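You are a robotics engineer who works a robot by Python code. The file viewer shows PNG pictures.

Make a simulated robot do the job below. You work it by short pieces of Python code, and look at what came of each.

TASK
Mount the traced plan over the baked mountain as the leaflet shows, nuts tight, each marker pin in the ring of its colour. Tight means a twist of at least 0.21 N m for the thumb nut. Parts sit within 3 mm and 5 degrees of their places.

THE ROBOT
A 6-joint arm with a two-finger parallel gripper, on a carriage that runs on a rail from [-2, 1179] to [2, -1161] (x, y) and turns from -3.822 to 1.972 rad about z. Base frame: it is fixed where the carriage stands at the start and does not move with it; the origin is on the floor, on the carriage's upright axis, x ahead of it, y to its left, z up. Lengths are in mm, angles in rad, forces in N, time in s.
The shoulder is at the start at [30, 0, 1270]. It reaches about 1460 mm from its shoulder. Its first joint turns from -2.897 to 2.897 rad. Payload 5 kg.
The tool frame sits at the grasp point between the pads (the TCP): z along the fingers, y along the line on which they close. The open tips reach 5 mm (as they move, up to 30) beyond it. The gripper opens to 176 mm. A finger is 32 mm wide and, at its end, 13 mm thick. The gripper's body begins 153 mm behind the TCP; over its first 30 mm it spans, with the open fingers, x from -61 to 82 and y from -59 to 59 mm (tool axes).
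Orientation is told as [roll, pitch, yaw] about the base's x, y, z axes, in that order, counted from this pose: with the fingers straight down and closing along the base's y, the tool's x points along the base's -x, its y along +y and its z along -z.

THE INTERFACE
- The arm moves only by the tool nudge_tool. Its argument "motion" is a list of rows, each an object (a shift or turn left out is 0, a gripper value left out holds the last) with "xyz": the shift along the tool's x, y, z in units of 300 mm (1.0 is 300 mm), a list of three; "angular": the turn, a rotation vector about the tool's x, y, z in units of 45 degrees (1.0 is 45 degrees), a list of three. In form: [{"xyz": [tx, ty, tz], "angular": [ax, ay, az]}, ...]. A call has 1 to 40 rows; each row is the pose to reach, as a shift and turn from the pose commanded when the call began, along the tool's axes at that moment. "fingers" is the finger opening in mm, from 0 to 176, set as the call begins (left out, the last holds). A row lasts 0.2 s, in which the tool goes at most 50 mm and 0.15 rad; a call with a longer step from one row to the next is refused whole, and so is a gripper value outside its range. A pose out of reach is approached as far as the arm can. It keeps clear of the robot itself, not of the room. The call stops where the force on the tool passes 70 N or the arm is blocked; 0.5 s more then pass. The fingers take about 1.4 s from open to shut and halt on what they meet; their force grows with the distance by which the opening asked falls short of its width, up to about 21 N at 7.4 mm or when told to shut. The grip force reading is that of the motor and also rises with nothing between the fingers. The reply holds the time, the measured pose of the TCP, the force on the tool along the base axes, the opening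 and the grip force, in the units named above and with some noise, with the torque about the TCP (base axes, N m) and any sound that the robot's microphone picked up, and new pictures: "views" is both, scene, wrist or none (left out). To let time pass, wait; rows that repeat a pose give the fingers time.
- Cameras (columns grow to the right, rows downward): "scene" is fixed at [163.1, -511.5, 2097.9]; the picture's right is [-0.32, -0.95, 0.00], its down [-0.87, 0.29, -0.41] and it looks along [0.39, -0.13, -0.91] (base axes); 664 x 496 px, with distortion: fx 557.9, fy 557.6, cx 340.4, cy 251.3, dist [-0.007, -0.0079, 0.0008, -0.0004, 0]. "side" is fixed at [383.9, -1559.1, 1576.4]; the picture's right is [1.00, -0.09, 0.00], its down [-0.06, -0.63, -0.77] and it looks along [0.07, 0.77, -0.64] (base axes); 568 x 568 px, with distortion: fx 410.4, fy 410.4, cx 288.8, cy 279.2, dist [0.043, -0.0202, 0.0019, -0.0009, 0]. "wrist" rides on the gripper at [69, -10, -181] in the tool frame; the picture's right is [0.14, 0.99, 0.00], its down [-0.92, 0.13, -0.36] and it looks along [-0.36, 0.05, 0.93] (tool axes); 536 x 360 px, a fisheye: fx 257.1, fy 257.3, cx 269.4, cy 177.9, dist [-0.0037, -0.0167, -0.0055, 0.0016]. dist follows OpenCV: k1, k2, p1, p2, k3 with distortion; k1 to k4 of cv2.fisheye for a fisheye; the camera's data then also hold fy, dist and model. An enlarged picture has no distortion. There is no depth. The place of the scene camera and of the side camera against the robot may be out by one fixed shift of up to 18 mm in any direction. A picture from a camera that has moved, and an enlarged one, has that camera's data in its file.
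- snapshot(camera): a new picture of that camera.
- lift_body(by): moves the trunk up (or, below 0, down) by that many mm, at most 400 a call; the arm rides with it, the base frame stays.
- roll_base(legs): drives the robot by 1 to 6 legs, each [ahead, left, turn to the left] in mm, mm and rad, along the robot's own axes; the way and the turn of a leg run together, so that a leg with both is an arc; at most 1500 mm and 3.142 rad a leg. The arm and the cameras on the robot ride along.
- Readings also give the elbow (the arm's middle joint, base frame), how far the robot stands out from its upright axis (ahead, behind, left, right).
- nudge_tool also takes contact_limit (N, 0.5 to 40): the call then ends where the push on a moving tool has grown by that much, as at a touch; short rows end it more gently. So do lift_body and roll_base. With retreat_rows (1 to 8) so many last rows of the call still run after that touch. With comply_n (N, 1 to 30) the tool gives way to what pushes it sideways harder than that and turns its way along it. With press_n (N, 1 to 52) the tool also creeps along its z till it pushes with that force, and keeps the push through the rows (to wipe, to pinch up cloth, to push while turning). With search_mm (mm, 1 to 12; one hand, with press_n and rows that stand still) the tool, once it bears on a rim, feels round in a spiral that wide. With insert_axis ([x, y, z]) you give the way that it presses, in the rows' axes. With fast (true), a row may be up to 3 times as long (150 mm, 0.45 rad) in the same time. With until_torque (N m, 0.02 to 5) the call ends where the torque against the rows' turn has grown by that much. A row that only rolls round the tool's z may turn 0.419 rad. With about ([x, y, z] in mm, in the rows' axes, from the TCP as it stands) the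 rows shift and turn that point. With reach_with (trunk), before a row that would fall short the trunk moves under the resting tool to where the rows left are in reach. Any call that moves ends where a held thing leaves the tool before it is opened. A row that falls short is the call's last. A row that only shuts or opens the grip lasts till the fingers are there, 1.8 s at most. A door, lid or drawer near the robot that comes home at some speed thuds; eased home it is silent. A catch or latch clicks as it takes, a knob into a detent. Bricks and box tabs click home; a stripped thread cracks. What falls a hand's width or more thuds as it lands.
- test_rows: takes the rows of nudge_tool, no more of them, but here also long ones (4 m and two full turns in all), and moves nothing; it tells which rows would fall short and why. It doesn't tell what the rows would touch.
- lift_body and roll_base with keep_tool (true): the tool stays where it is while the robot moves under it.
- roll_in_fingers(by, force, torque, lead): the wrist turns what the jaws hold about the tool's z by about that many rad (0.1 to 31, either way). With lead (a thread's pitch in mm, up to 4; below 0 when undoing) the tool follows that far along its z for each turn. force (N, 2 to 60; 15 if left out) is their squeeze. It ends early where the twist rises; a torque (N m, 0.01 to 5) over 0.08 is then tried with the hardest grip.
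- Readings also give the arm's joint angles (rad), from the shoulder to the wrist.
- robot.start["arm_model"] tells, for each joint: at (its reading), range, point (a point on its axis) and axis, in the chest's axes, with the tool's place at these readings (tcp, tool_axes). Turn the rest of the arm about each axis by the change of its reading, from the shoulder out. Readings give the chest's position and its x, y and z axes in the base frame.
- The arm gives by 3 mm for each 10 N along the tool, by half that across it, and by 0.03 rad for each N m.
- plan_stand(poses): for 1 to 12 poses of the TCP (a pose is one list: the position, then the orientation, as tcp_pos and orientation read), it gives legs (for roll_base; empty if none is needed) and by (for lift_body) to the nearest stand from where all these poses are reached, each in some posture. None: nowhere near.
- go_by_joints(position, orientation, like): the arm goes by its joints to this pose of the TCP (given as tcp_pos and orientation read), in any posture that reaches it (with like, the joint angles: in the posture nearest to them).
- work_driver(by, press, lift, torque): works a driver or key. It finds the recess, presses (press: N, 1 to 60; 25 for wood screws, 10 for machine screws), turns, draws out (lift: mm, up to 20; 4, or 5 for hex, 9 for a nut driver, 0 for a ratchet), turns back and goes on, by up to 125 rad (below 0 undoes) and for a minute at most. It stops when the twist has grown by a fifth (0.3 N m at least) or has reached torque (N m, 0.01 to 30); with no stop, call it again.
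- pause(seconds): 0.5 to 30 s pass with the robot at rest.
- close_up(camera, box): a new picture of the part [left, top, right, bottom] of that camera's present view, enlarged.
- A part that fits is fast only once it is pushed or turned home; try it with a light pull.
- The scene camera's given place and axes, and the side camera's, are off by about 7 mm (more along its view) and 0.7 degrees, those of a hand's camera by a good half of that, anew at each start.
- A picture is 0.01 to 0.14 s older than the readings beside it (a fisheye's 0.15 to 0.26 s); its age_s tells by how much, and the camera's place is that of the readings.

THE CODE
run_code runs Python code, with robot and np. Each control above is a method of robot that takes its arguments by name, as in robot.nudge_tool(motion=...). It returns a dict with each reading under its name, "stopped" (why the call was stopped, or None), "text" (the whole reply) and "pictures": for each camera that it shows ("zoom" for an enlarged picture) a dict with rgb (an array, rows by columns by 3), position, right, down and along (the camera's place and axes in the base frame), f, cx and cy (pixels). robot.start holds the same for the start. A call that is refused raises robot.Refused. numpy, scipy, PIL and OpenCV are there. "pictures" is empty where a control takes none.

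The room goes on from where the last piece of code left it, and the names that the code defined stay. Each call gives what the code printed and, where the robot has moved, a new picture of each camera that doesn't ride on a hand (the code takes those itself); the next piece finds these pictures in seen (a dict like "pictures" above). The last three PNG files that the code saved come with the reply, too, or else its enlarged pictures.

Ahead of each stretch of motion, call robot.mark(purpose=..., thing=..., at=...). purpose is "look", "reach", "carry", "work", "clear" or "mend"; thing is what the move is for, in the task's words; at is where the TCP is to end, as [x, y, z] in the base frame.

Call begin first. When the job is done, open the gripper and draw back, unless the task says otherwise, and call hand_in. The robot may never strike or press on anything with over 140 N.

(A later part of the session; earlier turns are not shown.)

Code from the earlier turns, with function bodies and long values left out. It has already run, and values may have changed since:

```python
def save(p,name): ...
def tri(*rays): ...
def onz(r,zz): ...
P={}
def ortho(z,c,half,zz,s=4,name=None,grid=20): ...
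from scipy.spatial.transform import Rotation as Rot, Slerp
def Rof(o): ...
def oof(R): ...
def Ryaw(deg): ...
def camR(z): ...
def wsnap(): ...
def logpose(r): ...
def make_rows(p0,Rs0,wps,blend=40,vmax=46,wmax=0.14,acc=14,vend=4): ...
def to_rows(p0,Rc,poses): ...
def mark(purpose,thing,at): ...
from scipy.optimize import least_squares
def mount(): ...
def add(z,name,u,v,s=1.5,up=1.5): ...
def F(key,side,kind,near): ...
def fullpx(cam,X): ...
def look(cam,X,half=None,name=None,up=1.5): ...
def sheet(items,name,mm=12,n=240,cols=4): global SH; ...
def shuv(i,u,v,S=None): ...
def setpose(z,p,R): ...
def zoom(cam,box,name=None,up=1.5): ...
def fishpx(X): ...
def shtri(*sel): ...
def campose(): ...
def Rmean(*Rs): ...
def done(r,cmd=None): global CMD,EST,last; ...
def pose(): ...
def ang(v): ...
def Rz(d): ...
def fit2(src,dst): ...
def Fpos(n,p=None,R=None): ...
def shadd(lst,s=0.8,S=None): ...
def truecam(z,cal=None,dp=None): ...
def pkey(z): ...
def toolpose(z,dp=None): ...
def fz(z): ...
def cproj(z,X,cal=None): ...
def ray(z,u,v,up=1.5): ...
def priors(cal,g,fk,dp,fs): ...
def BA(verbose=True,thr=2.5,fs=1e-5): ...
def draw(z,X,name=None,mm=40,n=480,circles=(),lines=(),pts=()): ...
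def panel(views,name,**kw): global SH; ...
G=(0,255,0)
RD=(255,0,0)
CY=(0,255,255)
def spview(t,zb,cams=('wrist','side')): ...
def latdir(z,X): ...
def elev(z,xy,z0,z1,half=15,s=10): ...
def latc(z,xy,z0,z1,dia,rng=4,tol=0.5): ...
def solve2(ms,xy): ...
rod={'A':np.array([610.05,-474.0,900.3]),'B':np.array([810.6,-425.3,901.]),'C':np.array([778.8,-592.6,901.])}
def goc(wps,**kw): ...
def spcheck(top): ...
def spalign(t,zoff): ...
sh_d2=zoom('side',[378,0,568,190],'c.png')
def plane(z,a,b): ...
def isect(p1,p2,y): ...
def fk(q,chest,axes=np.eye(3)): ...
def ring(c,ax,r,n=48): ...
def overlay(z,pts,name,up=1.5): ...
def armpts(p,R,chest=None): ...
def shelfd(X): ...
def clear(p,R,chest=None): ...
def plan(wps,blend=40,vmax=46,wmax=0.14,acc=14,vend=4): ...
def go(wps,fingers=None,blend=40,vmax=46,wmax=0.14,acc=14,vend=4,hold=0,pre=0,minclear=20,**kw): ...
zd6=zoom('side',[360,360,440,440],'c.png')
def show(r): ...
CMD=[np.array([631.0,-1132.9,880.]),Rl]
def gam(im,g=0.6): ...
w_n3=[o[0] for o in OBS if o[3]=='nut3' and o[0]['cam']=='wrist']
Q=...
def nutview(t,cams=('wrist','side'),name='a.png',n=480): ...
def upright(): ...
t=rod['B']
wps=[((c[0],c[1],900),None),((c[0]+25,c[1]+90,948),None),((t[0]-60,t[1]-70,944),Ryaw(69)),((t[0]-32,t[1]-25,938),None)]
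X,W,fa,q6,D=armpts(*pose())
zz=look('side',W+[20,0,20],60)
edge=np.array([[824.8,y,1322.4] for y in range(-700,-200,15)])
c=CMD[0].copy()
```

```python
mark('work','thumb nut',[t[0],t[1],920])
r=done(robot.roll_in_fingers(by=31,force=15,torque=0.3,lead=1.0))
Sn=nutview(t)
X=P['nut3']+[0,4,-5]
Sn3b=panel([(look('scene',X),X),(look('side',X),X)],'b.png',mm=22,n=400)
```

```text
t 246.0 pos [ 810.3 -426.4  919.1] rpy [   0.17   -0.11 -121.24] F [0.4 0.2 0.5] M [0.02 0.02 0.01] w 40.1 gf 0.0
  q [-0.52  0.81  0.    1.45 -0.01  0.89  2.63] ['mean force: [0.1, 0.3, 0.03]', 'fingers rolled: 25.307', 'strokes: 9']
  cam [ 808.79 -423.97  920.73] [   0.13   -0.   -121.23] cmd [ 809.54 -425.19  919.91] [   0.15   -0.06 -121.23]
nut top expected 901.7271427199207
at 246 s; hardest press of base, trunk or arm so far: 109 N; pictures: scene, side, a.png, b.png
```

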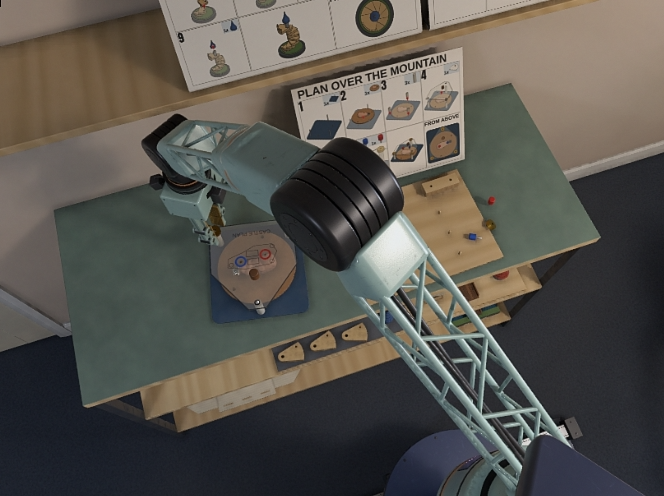

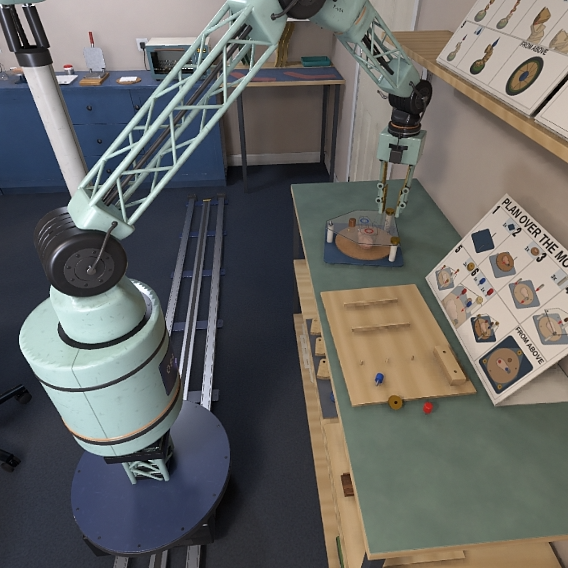

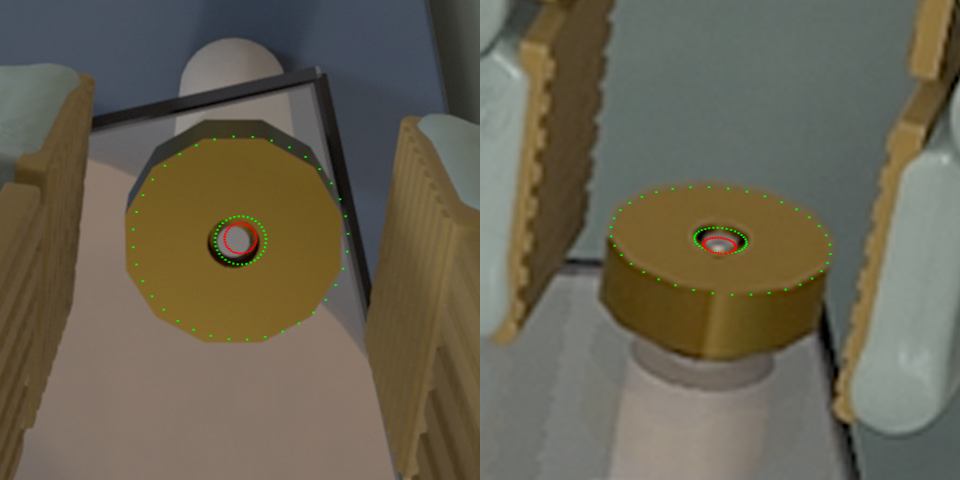

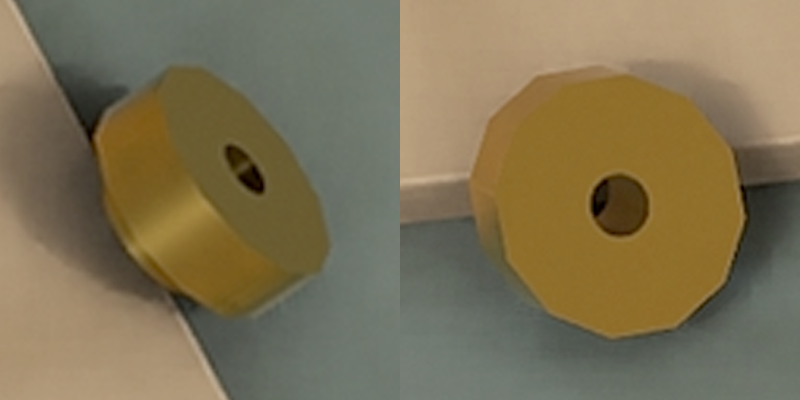

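```python
r=done(robot.roll_in_fingers(by=4,force=15,torque=0.3,lead=1.0))
Sn=nutview(t)
```

```text
t 257.6 pos [ 810.3 -426.6  919. ] rpy [-0.06  0.   45.95] F [0.  0.9 1.1] M [-0.05 -0.02  0.01] w 39.3 gf 0.1
  q [-0.51  0.81  0.    1.45  0.    0.88 -0.29] ['mean force: [0.07, 0.42, -0.07]', 'fingers rolled: 0.209', 'strokes: 2', 'stopped: the twist at the wrist rose to the torque asked for']
  cam [ 809.7  -424.16  920.87] [ 0.06 -0.05 45.95] cmd [ 810.   -425.38  919.94] [ 0.   -0.03 45.95]
nut top expected 901.7495224892062
at 258 s; hardest press of base, trunk or arm so far: 109 N; pictures: scene, side, a.png
```

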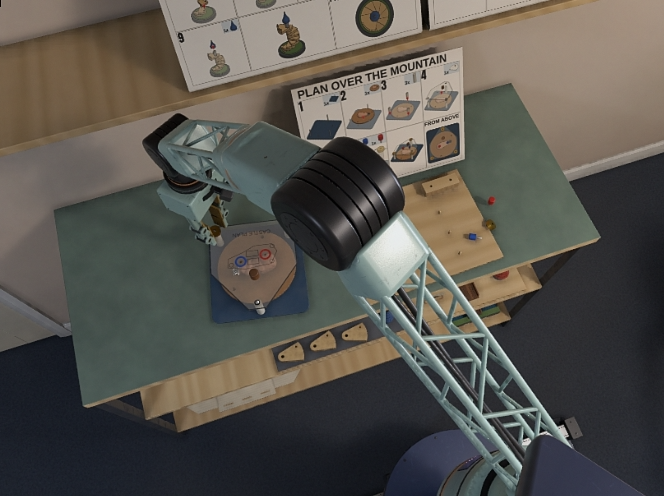

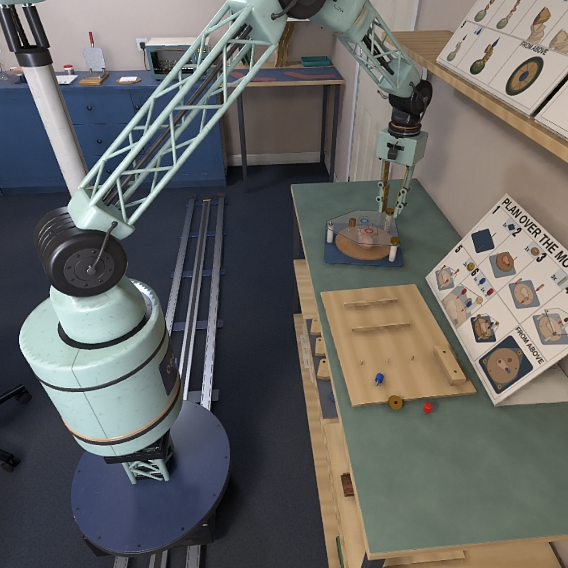

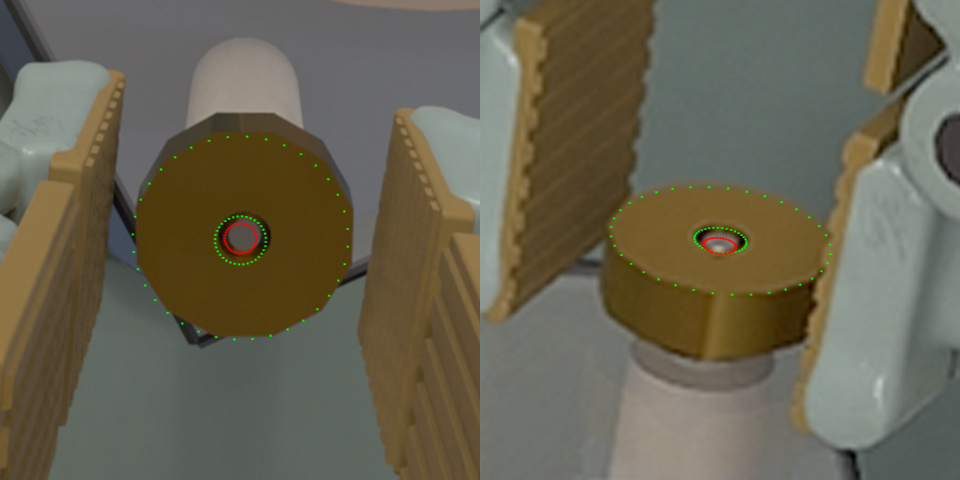

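```python
vs=[(Sn3b,1,u,v) for u,v in[(627,73),(688,96),(733,149),(746,216),(726,283),(678,327),(614,339),(551,316),(508,263),(495,195),(514,129),(563,84)]]+[(Sn3b,0,u,v) for u,v in[(167,68),(201,66),(329,247),(320,273),(159,94)]]
def nutverts(x,depth=0):
    Rn=Rot.from_euler('zyx',x[3:6]).as_matrix(); a=np.arange(12)*np.pi/6
    return x[:3]+np.c_[x[6]*np.cos(a),x[6]*np.sin(a),-depth+0*a]@Rn.T,Rn
def rs(x):
    V,_=nutverts(x); o=[]
    for S,i,u,v in vs:
        z,a,b=shuv(i,u,v,S); d=cproj(z,V)-[a,b]; o+=list(d[np.linalg.norm(d,axis=1).argmin()])
    return np.array(o)
best=min([least_squares(rs,np.r_[P['nut3'],a,0,0.65,14]) for a in(0,0.17,0.35)],key=lambda s:s.cost)
x=best.x; V,Rn=nutverts(x); print(x,np.degrees(x[3:6]),best.cost,Rn[:,2]); print(V); print(nutverts(x,10)[0][:,2])
pts=[(v,G) for v in V]+[(v,RD) for v in nutverts(x,10)[0]]+[(v,CY) for v in ring(x[:3]-14*Rn[:,2],Rn[:,2],9,24)]
panel([(Sn3b[0][1],X),(Sn3b[1][1],X),(w_n3[0],X)],'a.png',mm=22,n=400,pts=pts)
for k in range(6):
    a=np.radians(15+30*k); print(k,Rn@[np.cos(a),np.sin(a),0])
print('board edge',onz(ray(zd6,0,466),826.2),onz(ray(zd6,850,372),826.2))
```

```text
[  642.43 -1087.17   834.97    -0.16     0.02     0.73    14.08] [-9.43  1.18 41.69] 1.8741141957695457 [ 0.02 -0.66  0.75]
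[[  656.32 -1088.7    833.23]
 [  655.61 -1083.29   838.06]
 [  651.37 -1078.92   842.07]
 [  644.74 -1076.76   844.18]
 [  637.49 -1077.39   843.82]
 [  631.56 -1080.64   841.09]
 [  628.55 -1085.64   836.72]
 [  629.25 -1091.04   831.89]
 [  633.49 -1095.41   827.88]
 [  640.13 -1097.57   825.77]
 [  647.38 -1096.94   826.13]
 [  653.31 -1093.69   828.86]]
[825.76 830.6  834.6  836.71 836.35 833.62 829.26 824.42 820.41 818.31 818.67 821.39]
0 [1.   0.09 0.05]
1 [0.81 0.45 0.37]
2 [0.41 0.69 0.6 ]
3 [-0.1   0.74  0.66]
4 [-0.58  0.6   0.55]
5 [-0.91  0.3   0.29]
board edge [  570.81 -1077.38   826.2 ] [  743.76 -1071.86   826.2 ]
at 258 s; hardest press of base, trunk or arm so far: 109 N; pictures: a.png
```

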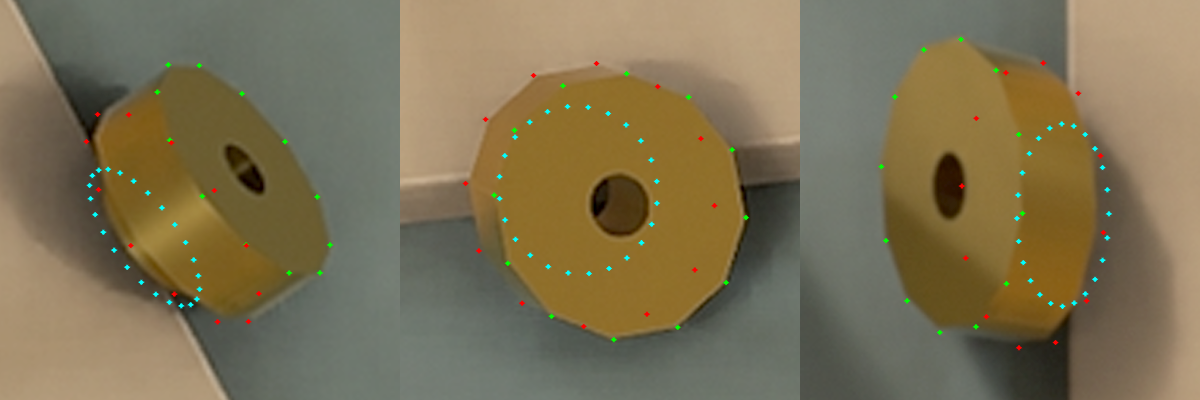

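```python
n3=x[:3].copy(); nn3=Rn[:,2].copy()
fl=Rn@[np.cos(np.radians(15)),np.sin(np.radians(15)),0]; hz=np.cross([0,0,1],nn3); hz/=np.linalg.norm(hz); hz*=np.sign(hz@fl)
yt=-(fl+hz); yt/=np.linalg.norm(yt); zt=-nn3; xt=np.cross(yt,zt); R3=np.array([xt,yt,zt]).T; print(R3,np.degrees(oof(R3)))
def tipz(w): return 29.9-(75-np.sqrt(75**2-(w/2-28)**2))
def fingerpts(p,R,w):
    h=w/2; zt=tipz(w); L=[]
    for s in(-1,1):
        for xx in np.linspace(-16,16,9):
            for up in np.arange(0,100,2.5):
                for th in(0,6,13+min(up,40)*0.28): L.append([xx,s*(h+th),zt-up])
        for xx in np.linspace(-17.5,17.5,11):
            for dz,dy in((44.4,17.8),(94.5,19)):
                for a in np.arange(0,6.28,0.2): L.append([xx,s*(h+dy+11.3*np.cos(a)),zt-dz+11.3*np.sin(a)])
    return p+np.array(L)@R.T
def cyld(X,c,r,z0,z1):
    dr=np.linalg.norm(X[:,:2]-np.asarray(c)[:2],axis=1)-r; dz=np.maximum(X[:,2]-z1,z0-X[:,2])
    return np.where((dr>0)&(dz>0),np.hypot(dr,dz),np.maximum(dr,dz)).min()
g3=n3+zt*(6.0-tipz(27))-xt*2.2; print(g3,tipz(27),tipz(36))
for w in(36,27):
    Xf=fingerpts(g3,R3,w); print(w,'lowest',Xf[:,2].min(),'red',cyld(Xf,P['redtop'],8,819,851))
upright(); c=CMD[0].copy(); h3=g3-zt*22
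wps=[((c[0]-22,c[1]-23,935),None),((735,-520,950),None),(h3-zt*45+[0,60,45],R3),(h3-zt*30,None),(h3,None)]
ps=plan(wps,blend=25); print(np.round([clear(*q) for q in ps]))
for p,R in ps:
    Xf=fingerpts(p,R,37); print(p,np.round([Xf[:,2].min(),cyld(Xf,P['redtop'],8,819,851),cyld(Xf,rod['B'],14,889,902.3),cyld(Xf,rod['C'],14,889,902.3),cyld(Xf,[674.3,-485.5],11,889,910)],1))
print(robot.test_rows(motion=to_rows(*CMD,ps))['text'])
```

```text
[[ 0.06 -1.   -0.02]
 [-0.74 -0.06  0.66]
 [-0.66 -0.02 -0.75]] [ -1.89 -41.67  94.62]
[  642.76 -1100.48   853.22] 28.484984881428083 29.230343736592523
36 lowest 820.0002358669377 red 4.1963931971757455
27 lowest 820.6676202840758 red 8.439423458283736
[ 23.  17.  23.  39.  56.  72.  90.  96. 101. 108. 115. 124. 132. 140. 148. 154. 161. 177. 195. 205. 208.]
[ 803.55 -432.12  924.35] [895.1 641.6   4.3 114.9 102.5]
[ 789.15 -447.83  933.36] [904.1 625.    9.9  98.7  82.7]
[ 767.7  -475.81  940.75] [911.4 595.5  39.2  69.9  51.7]
[ 742.57 -511.16  947.77] [918.5 559.   81.   43.2  28. ]
[ 729.82 -552.23  949.9 ] [919.5 518.6 119.1  25.6  44.4]
[ 722.79 -595.92  949.76] [918.1 476.3 157.3  20.3  73.4]
[ 715.77 -639.6   949.63] [916.8 434.3 197.8  44.6 111.7]
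[ 708.75 -683.28  949.49] [915.8 392.8 239.7  80.7 153.1]
[ 701.72 -726.96  949.36] [915.  351.8 282.4 119.8 195.9]
[ 694.7  -770.64  949.22] [914.4 311.4 325.7 160.2 239.5]
[ 687.68 -814.32  949.09] [914.  271.7 369.1 201.1 283.5]
[ 680.65 -858.    948.95] [913.8 233.1 411.6 242.4 328. ]
[ 673.63 -901.68  948.82] [913.9 195.9 453.1 283.4 372.8]
[ 666.61 -945.37  948.68] [914.2 160.8 494.4 324.7 417.8]
[ 659.58 -989.05  948.55] [914.7 129.  536.  366.2 462.9]
[  652.56 -1032.73   948.41] [915.4  98.8 577.8 408.  506.5]
[  645.94 -1075.56   946.31] [913.1  74.8 618.8 449.  546.9]
[  644.   -1108.58   921.79] [888.5  43.  650.3 480.1 578.8]
[  643.82 -1129.78   894.74] [861.5  22.3 671.1 500.8 600.1]
[  643.43 -1121.97   877.36] [844.1  15.6 663.9 493.7 592.6]
[  643.22 -1115.11   869.65] [836.4  12.8 657.5 487.5 586.1]
every row is in reach
at 258 s; hardest press of base, trunk or arm so far: 109 N; pictures: scene, side
```

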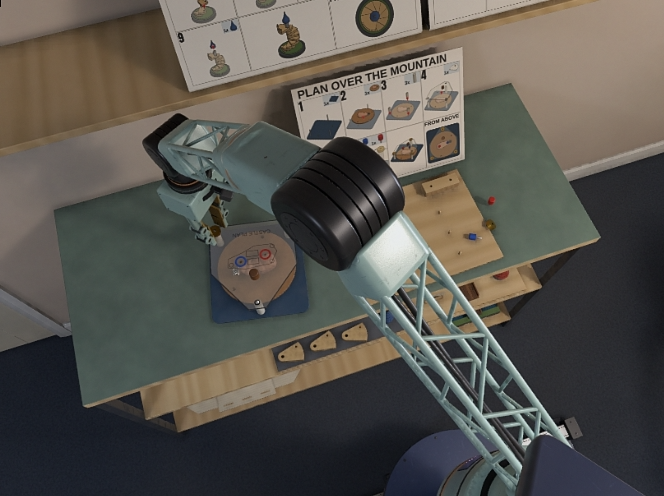

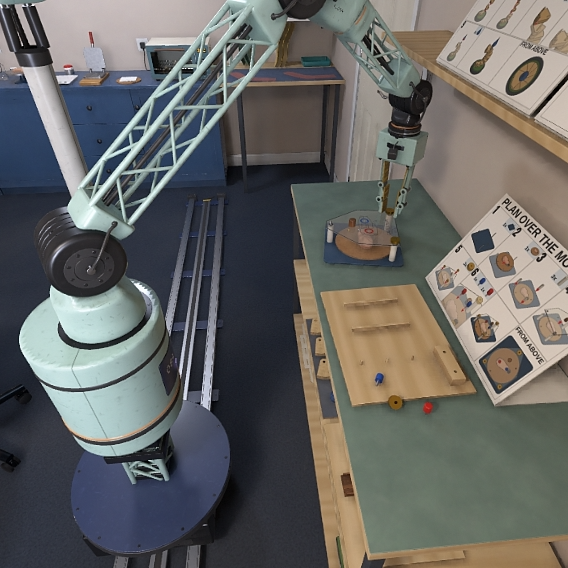

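```python
mark('reach','thumb nut',g3)
go(wps,blend=25,fingers=36,hold=2,acc=9,minclear=15)
p,R=pose(); X=n3
pts=[(v,G) for v in V]+[(v,G) for v in ring(n3,nn3,3.2,16)]
Sn=panel([(look('wrist',X),X),(look('wrist',P['redtop']),P['redtop']),(look('scene',X),X)],'a.png',mm=30,n=400,pts=pts,circles=[(P['redtop']-[0,0,1],8,G)])
```

```text
t 262.6 pos [  646.9 -1116.    868.4] rpy [ -1.95 -41.94  95.11] F [-0.2  0.  -1. ] M [0.01 0.06 0.  ] w 35.3 gf 0.1
  q [ 0.65  0.84  0.    1.79  0.61  1.12 -2.74] ['mean force: [-0.01, 0.22, -0.1]', "joints allow a turn about the tool's z of: [5.76, -0.175]"]
  cam [  647.63 -1115.66   867.83] [ -2.03 -41.91  94.99] cmd [  643.22 -1115.11   869.65] [ -1.89 -41.67  94.62]
at 263 s; hardest press of base, trunk or arm so far: 109 N; pictures: scene, side, a.png
```

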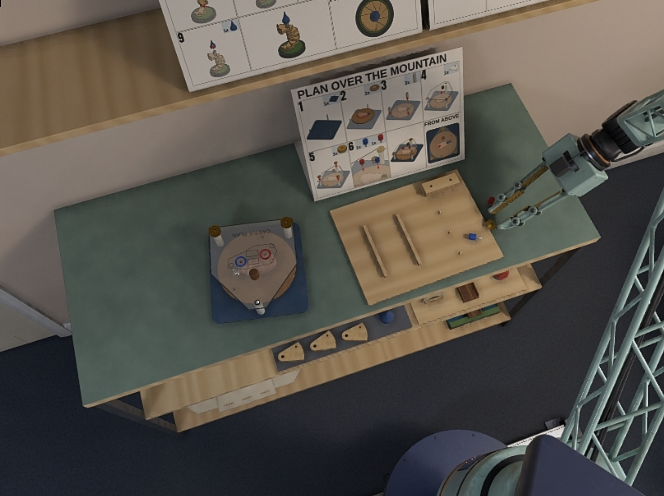

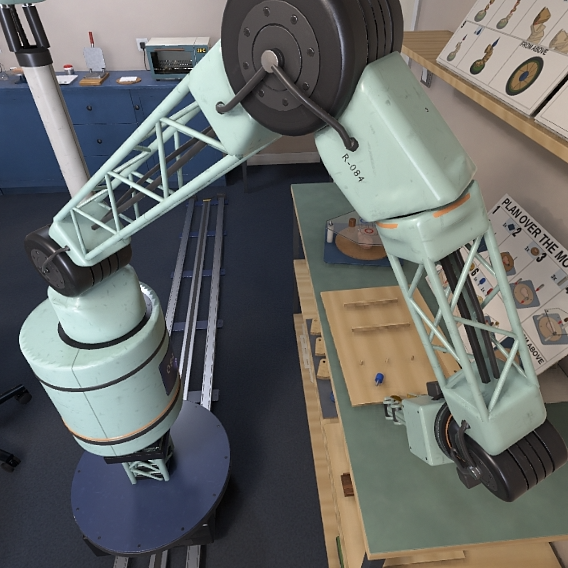

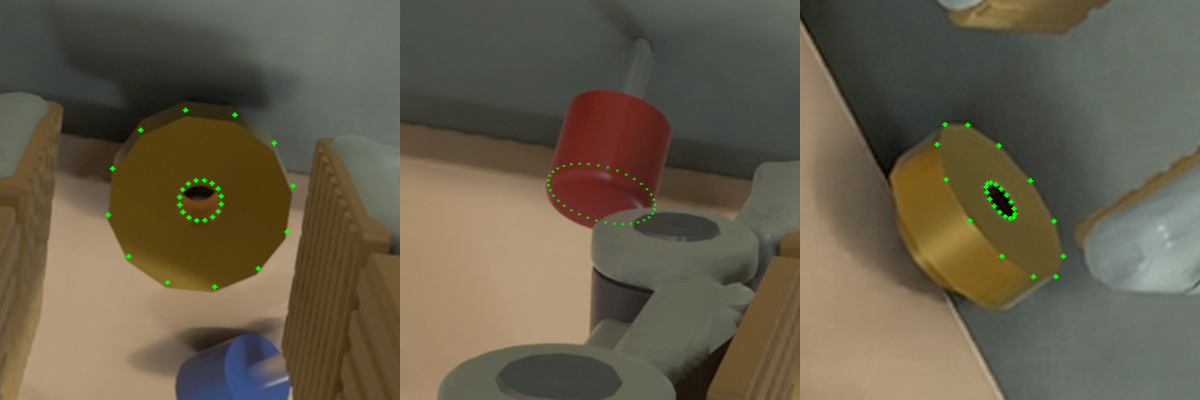

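```python
CMD=list(pose()); z,a,b=shuv(0,199.5,204,Sn); o,d=ray(z,a,b,1); q=o+d*((n3-o)@nn3)/(d@nn3); off=q-n3; print(off)
go([(g3+off-zt*12,R3),(g3+off,None)],vmax=8,acc=4,vend=2,blend=3,hold=2)
p,R=pose(); X=n3; print('nut in tool',R.T@(n3-p))
Sn=panel([(look('wrist',X),X),(look('wrist',P['redtop']),P['redtop']),(look('scene',X),X)],'a.png',mm=30,n=400,pts=pts,circles=[(P['redtop']-[0,0,1],8,G)])
```

```text
[-0.05  0.47  0.42]
t 263.9 pos [  642.9 -1099.5   852.4] rpy [ -1.66 -41.42  94.42] F [-0.3  0.4  0.5] M [ 0.02  0.01 -0.03] w 35.3 gf 0.2
  q [ 0.64  0.84  0.    1.83  0.63  1.07 -2.75] ['mean force: [-0.09, -0.05, 0.09]', "joints allow a turn about the tool's z of: [5.76, -0.175]"]
  cam [  642.2  -1098.68   853.39] [ -1.68 -41.32  94.35] cmd [  642.71 -1100.01   853.65] [ -1.89 -41.67  94.62]
nut in tool [ 2.87 -0.09 21.91]
at 264 s; hardest press of base, trunk or arm so far: 109 N; pictures: scene, side, a.png
```

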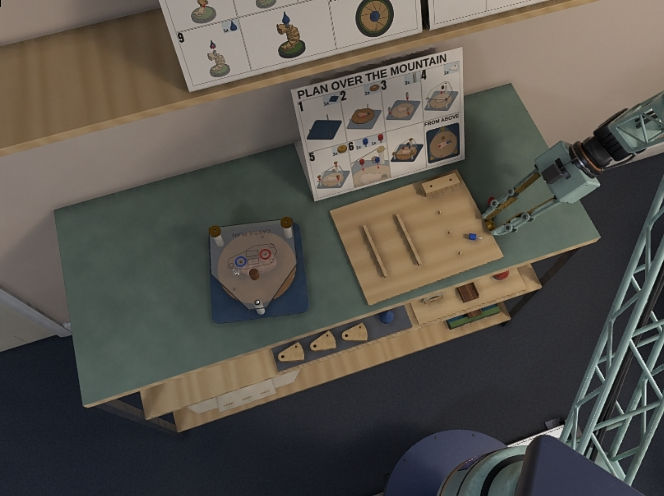

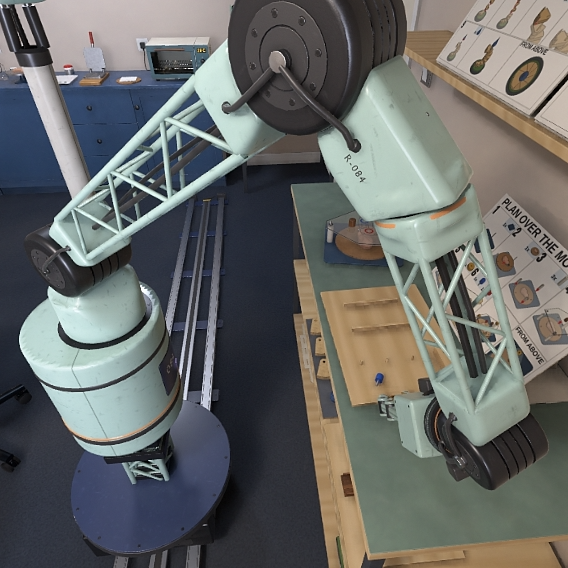

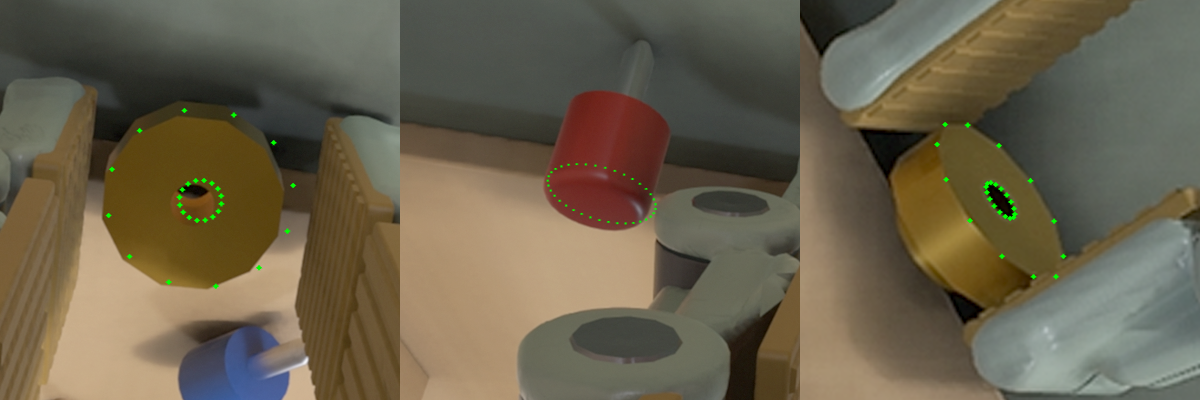

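```python
go([(CMD[0]-yt*1.1,None)],fingers=0,hold=3)
p,R=pose(); X=n3; print('nut in tool',R.T@(n3-p))
Sn=panel([(look('wrist',X),X),(look('scene',X),X)],'a.png',mm=24,n=480,pts=pts)
```

```text
t 264.8 pos [  643.1 -1100.4   853.4] rpy [ -1.66 -41.42  94.42] F [ 0.  -0.2 -1.2] M [ 0.02 -0.01 -0.02] w 27.9 gf 20.7
  q [ 0.64  0.84  0.    1.82  0.63  1.07 -2.75] ['mean force: [-0.06, 0.1, 0.17]', "joints allow a turn about the tool's z of: [5.76, -0.175]"]
  cam [  643.36 -1099.56   853.07] [ -1.64 -41.38  94.22] cmd [  643.81 -1099.94   853.67] [ -1.89 -41.67  94.62]
nut in tool [ 2.64  0.78 22.33]
at 265 s; hardest press of base, trunk or arm so far: 109 N; pictures: scene, side, a.png
```

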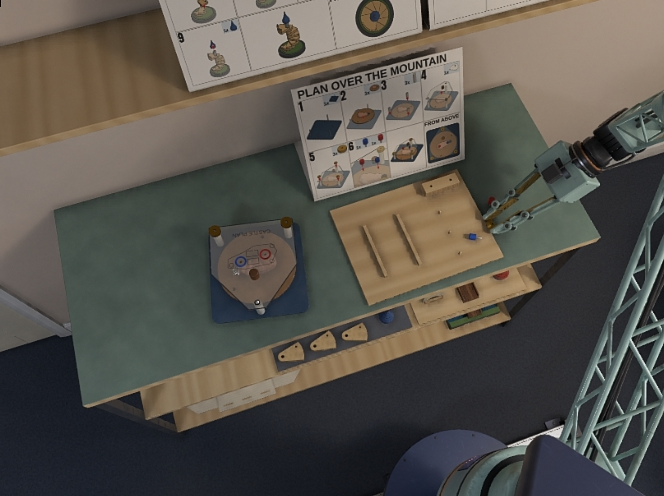

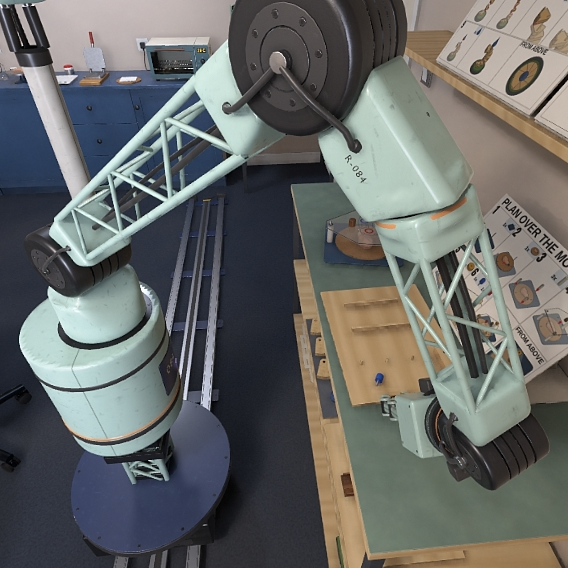

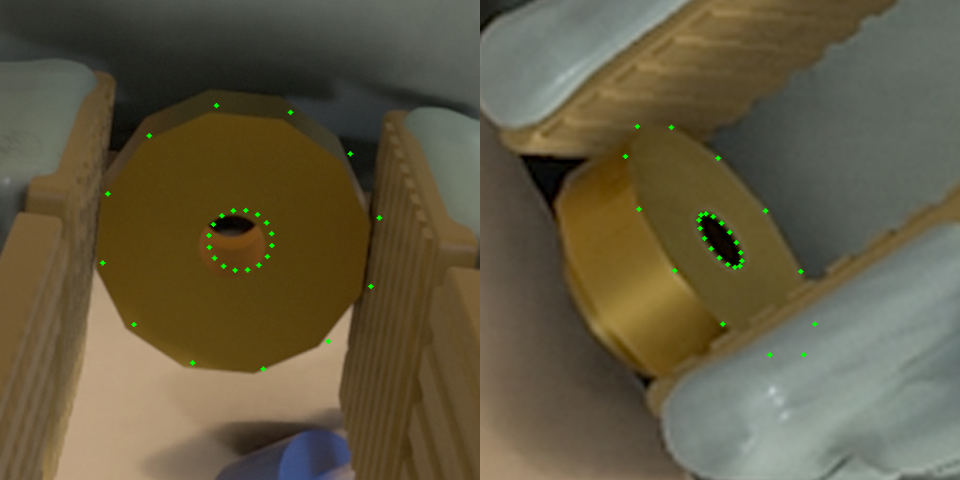

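```python
c=CMD[0].copy(); t=rod['A']; Rt=Ryaw(78); zn=22.3; tt=t-Rt@[2.2,0,0]
wps=[(c+[-5,-4,40],None),((c[0]-12,c[1]+70,945),Rof(np.radians([-1,-34,92]))),((tt[0],tt[1]-25,958),Rt),((tt[0],tt[1],941),None)]
ps=plan(wps,blend=25,acc=9); print(np.round([cyld(fingerpts(p,R,28),P['redtop'],8,819,851) for p,R in ps[:6]]),np.round([cyld(fingerpts(p,R,28),[674.3,-485.5],11,889,910) for p,R in ps[-5:]]))
mark('carry','thumb nut',[tt[0],tt[1],928])
go(wps,blend=25,acc=9,hold=2)
Sn=nutview(t,('wrist','side','scene'),n=420)
```

```text
[ 11.  21.  36.  62.  98. 133.] [53. 34. 28. 27. 27.]
t 269.4 pos [ 611.  -471.9  938.9] rpy [-0.06  0.17 78.21] F [-0.2  1.1 -0.1] M [ 0.    0.02 -0.03] w 27.9 gf 20.6
  q [-0.59  0.56  0.    1.95 -0.    0.63 -0.77] ['mean force: [-0.43, 0.26, -0.97]', "joints allow a turn about the tool's z of: [3.665, -2.269]"]
  cam [ 612.21 -472.97  938.67] [ 0.11  0.21 78.06] cmd [ 610.51 -471.85  941.  ] [ 0.  0. 78.]
nut top expected 916.4833693776266
at 269 s; hardest press of base, trunk or arm so far: 109 N; pictures: scene, side, a.png
```

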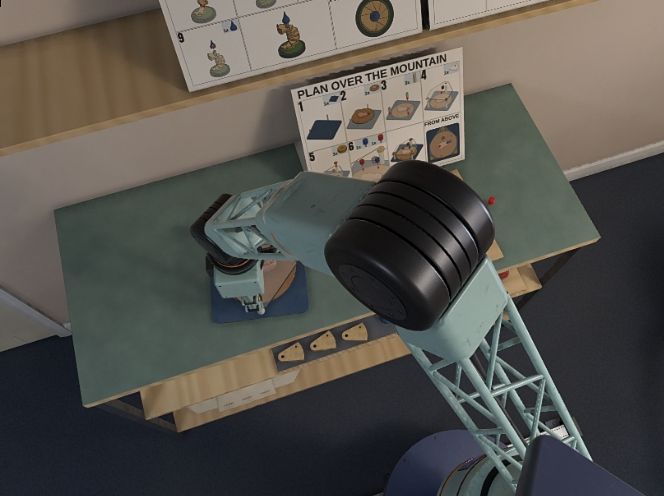

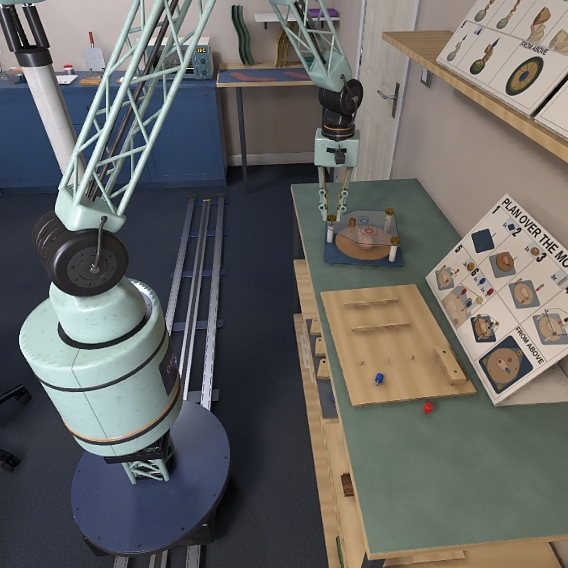

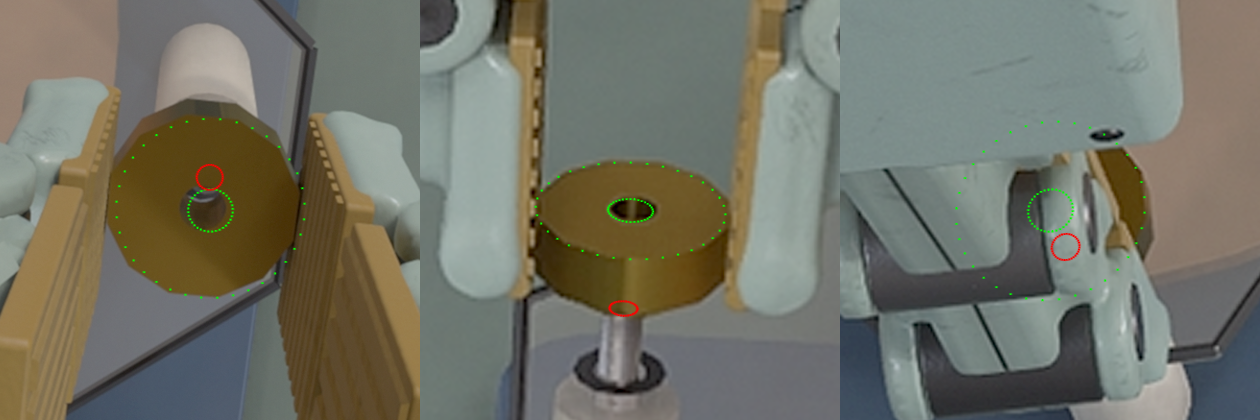

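```python
CMD[0][2]=939.0
c=CMD[0]+[-0.25,0.45,0]
goc([((c[0],c[1],c[2]-2),None),((c[0],c[1],927.5),None)],blend=1,vmax=2,acc=4,vend=1.5,contact_limit=3)
Sn=nutview(t)
```

```text
t 270.6 pos [ 611.2 -472.1  936.5] rpy [ 0.06  0.29 78.21] F [ 0.7 -0.1 -0.1] M [ 0.03  0.01 -0.02] w 27.9 gf 20.7
  q [-0.6   0.57  0.    1.95 -0.    0.63 -0.77] ["joints allow a turn about the tool's z of: [3.665, -2.269]", "stopped in row 4: the force on the tool changed by as much as was asked; the commanded pose now lies on the row's line, as far along as the tool got"]
  cam [ 610.42 -470.75  936.47] [ 0.14  0.21 78.06] cmd [ 610.81 -471.42  936.49] [ 0.1   0.25 78.13]
nut top expected 914.1872548258484
at 271 s; hardest press of base, trunk or arm so far: 109 N; pictures: scene, side, a.png
```

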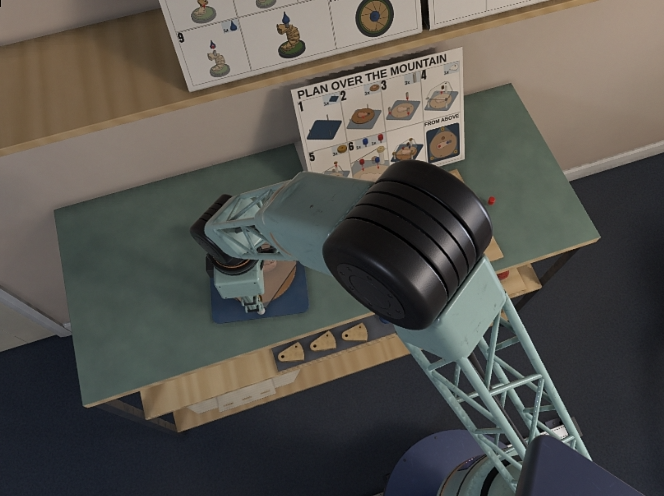

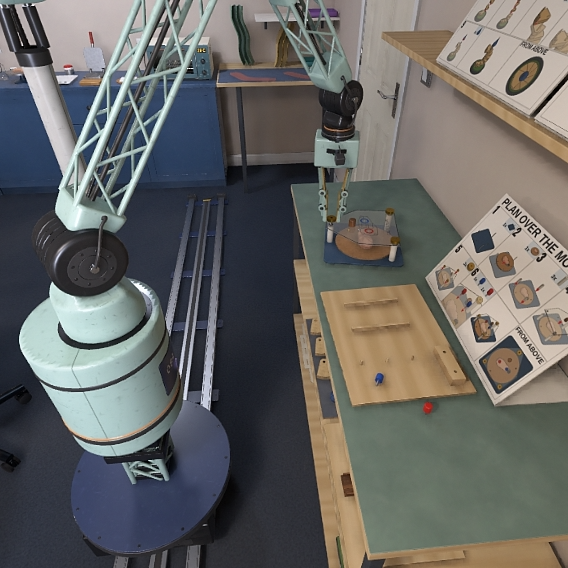

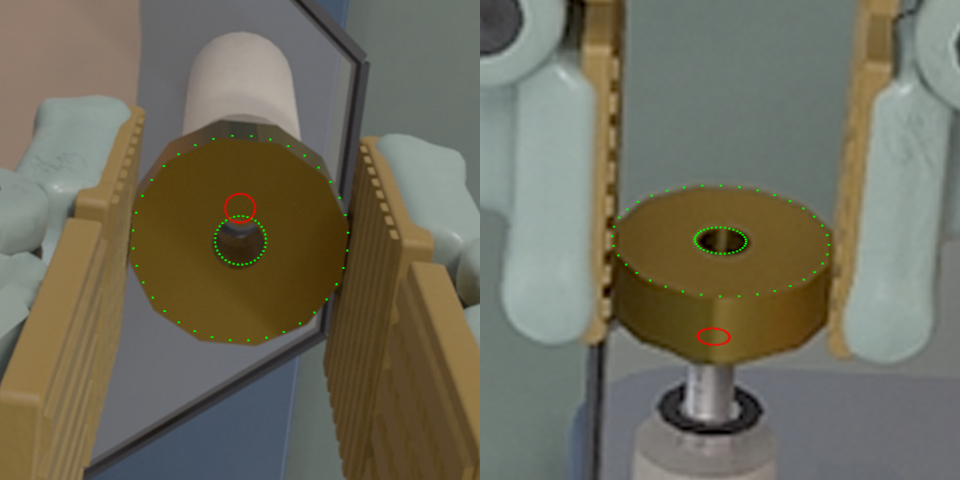

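```python
p,R=pose(); X=np.r_[t[:2],p[2]-zn]
NB=np.r_[rod['B'][:2],902.1]; NC=np.r_[rod['C'][:2],902.1]
Sw=sheet([(k,look('wrist',Y),Y) for k,Y in(('B',NB),('C',NC),('red',Q['red']),('blue',Q['blue']))],'b.png',mm=18)
panel([(look('wrist',X),X-[0,0,30]),(look('scene',X),X)],'a.png',mm=26,n=520,circles=[(X,14,G),(X-[0,0,9],14,G),(np.r_[t[:2],827],9,RD),(np.r_[t[:2],886],9,RD),(Q['A'],6.5,CY)]);
```

```text
at 271 s; hardest press of base, trunk or arm so far: 109 N; pictures: b.png, a.png
```

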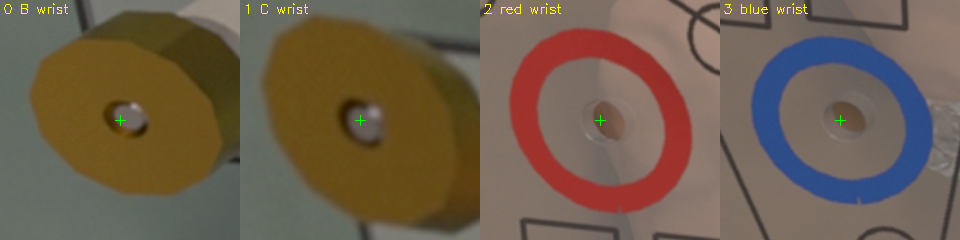

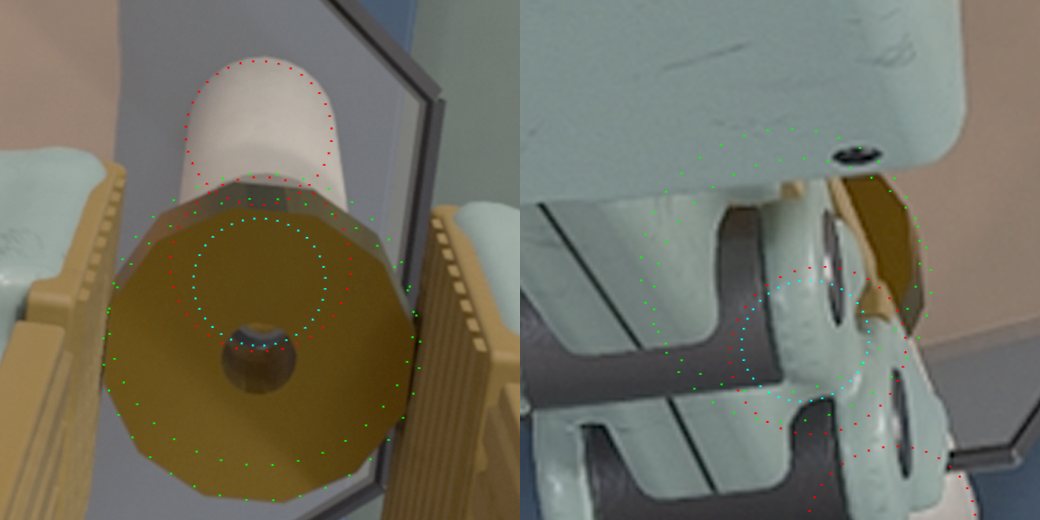

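```python
c=CMD[0]+[-0.4,-0.55,0]
goc([((c[0],c[1],c[2]),None),((c[0],c[1],927.5),None)],blend=0.3,vmax=2,acc=1,vend=0.6,contact_limit=3.5)
Sn=nutview(t)
```

```text
t 272.4 pos [ 610.7 -472.5  928. ] rpy [ 0.06  0.17 78.21] F [ 0.  -0.1 -3.7] M [ 0.04  0.03 -0.01] w 27.9 gf 20.3
  q [-0.59  0.57  0.    1.95  0.    0.62 -0.77] ["joints allow a turn about the tool's z of: [3.665, -2.269]", "stopped in row 6: the force on the tool changed by as much as was asked; the commanded pose now lies on the row's line, as far along as the tool got"]
  cam [ 610.18 -471.54  927.66] [ 0.15  0.3  77.99] cmd [ 610.44 -472.02  927.83] [ 0.11  0.24 78.1 ]
nut top expected 905.5318446533431
at 272 s; hardest press of base, trunk or arm so far: 109 N; pictures: scene, side, a.png
```

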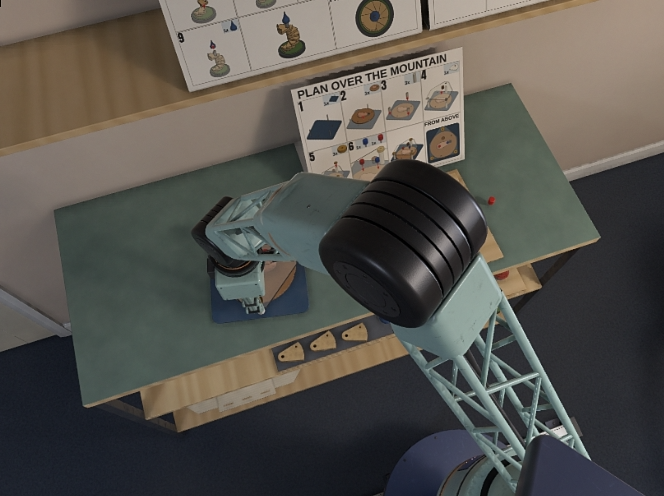

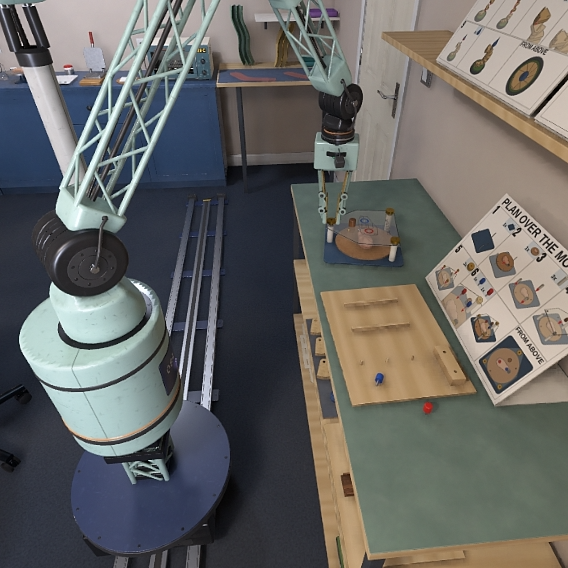

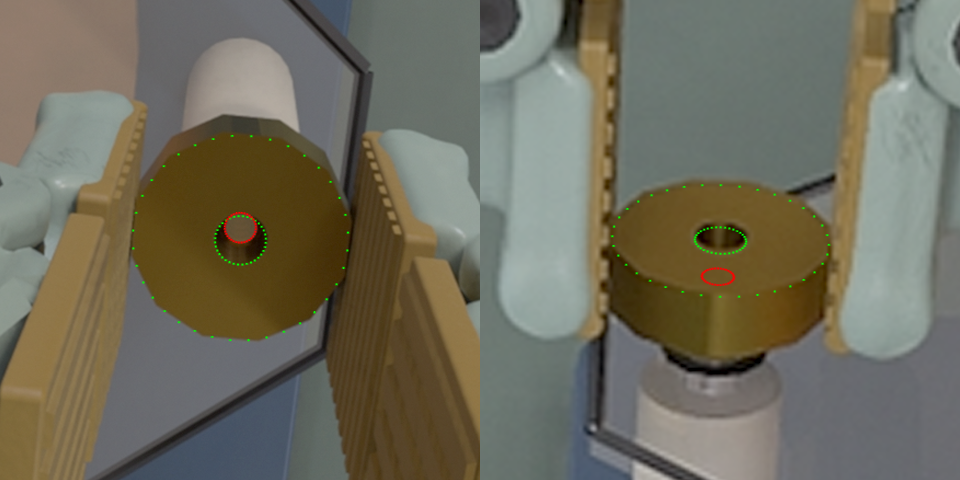

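```python
mark('work','thumb nut',[t[0],t[1],920])
c=CMD[0]+CMD[1]@[2.15,0,3.5]
go([(c,None)],fingers=37,pre=2,hold=1); zn=18.5
r=done(robot.roll_in_fingers(by=29,force=15,torque=0.3,lead=1.0))
Sn=nutview(t)
```

```text
t 273.9 pos [ 609.6 -474.6  924.9] rpy [ 0.23  0.11 78.04] F [0.1 0.3 0.1] M [0.03 0.01 0.  ] w 37.2 gf 0.1
  q [-0.59  0.58  0.    1.96  0.    0.61 -0.77] ["joints allow a turn about the tool's z of: [3.665, -2.269]"]
  cam [ 609.7  -474.06  925.94] [ 0.19  0.16 77.97] cmd [ 609.41 -474.05  924.33] [ 0.  0. 78.]
t 332.8 pos [ 609.6 -473.4  920.3] rpy [   0.11   -0.74 -112.87] F [-0.5 -0.1  0.9] M [-0.01 -0.01  0.01] w 42.0 gf 0.0
  q [-0.6   0.59  0.    1.96 -0.01  0.61  2.57] ['mean force: [-0.57, 0.55, 0.43]', 'fingers rolled: 25.307', 'strokes: 9']
  cam [ 609.77 -472.9   920.16] [   0.11   -0.61 -113.03] cmd [ 609.69 -473.15  920.23] [   0.11   -0.68 -112.95]
nut top expected 901.7297424378326
at 333 s; hardest press of base, trunk or arm so far: 109 N; pictures: scene, side, a.png
```

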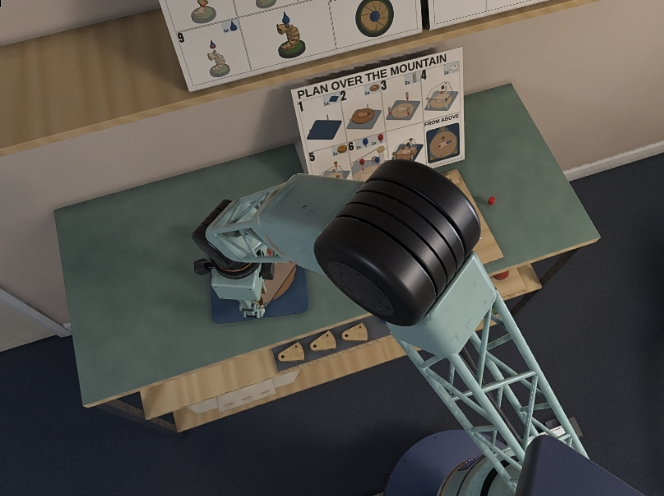

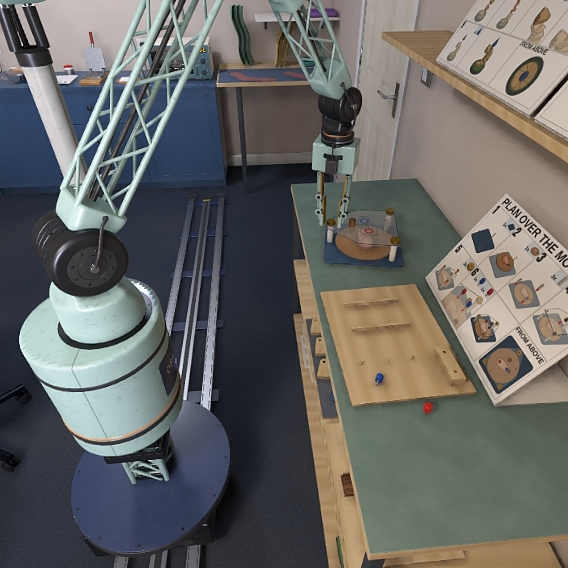

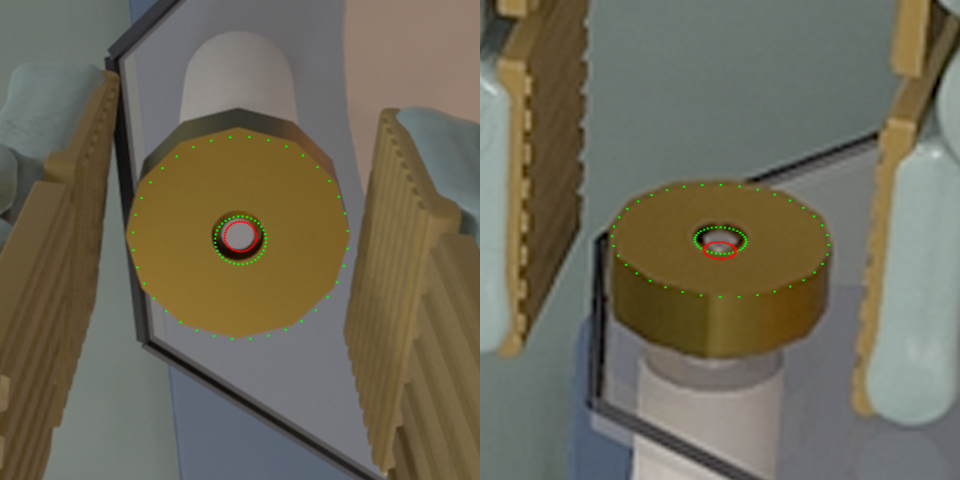

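```python
r=done(robot.roll_in_fingers(by=4,force=15,torque=0.3,lead=1.0))
Sn=nutview(t)
Xb=np.array([621,-1030,835.]); Xr=np.array([700,-1109.3,836.])
Sp=panel([(look('scene',Xb),Xb),(look('side',Xb),Xb)],'b.png',mm=24,n=480)
Sr=panel([(look('scene',Xr),Xr),(look('side',Xr),Xr)],'c.png',mm=24,n=480,circles=[([700,-1109.3,835],8,G),([700,-1109.3,850],8,G),([700,-1109.3,819],1.2,G)])
print(solve2([latc(s[1],Xr,838,847,16,2,0.5) for s in Sr],Xr),[latc(s[1],Xr,838,847,16,2,0.5) for s in Sr])
```

```text
t 345.9 pos [ 609.4 -473.4  920.2] rpy [ 0.11  0.4  79.41] F [-0.1 -0.6  1. ] M [ 0.01 -0.03  0.  ] w 39.5 gf 0.2
  q [-0.6   0.58  0.    1.96 -0.01  0.6  -0.79] ['mean force: [-0.61, 0.36, 0.9]', 'fingers rolled: 0.611', 'strokes: 2', 'stopped: the twist at the wrist rose to the torque asked for']
  cam [ 611.1  -474.74  920.81] [ 0.01  0.5  79.26] cmd [ 610.25 -474.07  920.51] [ 0.06  0.45 79.34]
nut top expected 902.0070470132056
[  700.26 -1109.36] [(array([-0.15, 16.  ,  4.87]), array([-0.74, -0.67])), (array([ 0.25, 15.9 ,  4.99]), array([ 0.82, -0.57]))]
at 346 s; hardest press of base, trunk or arm so far: 109 N; pictures: scene, side, a.png, b.png, c.png
```

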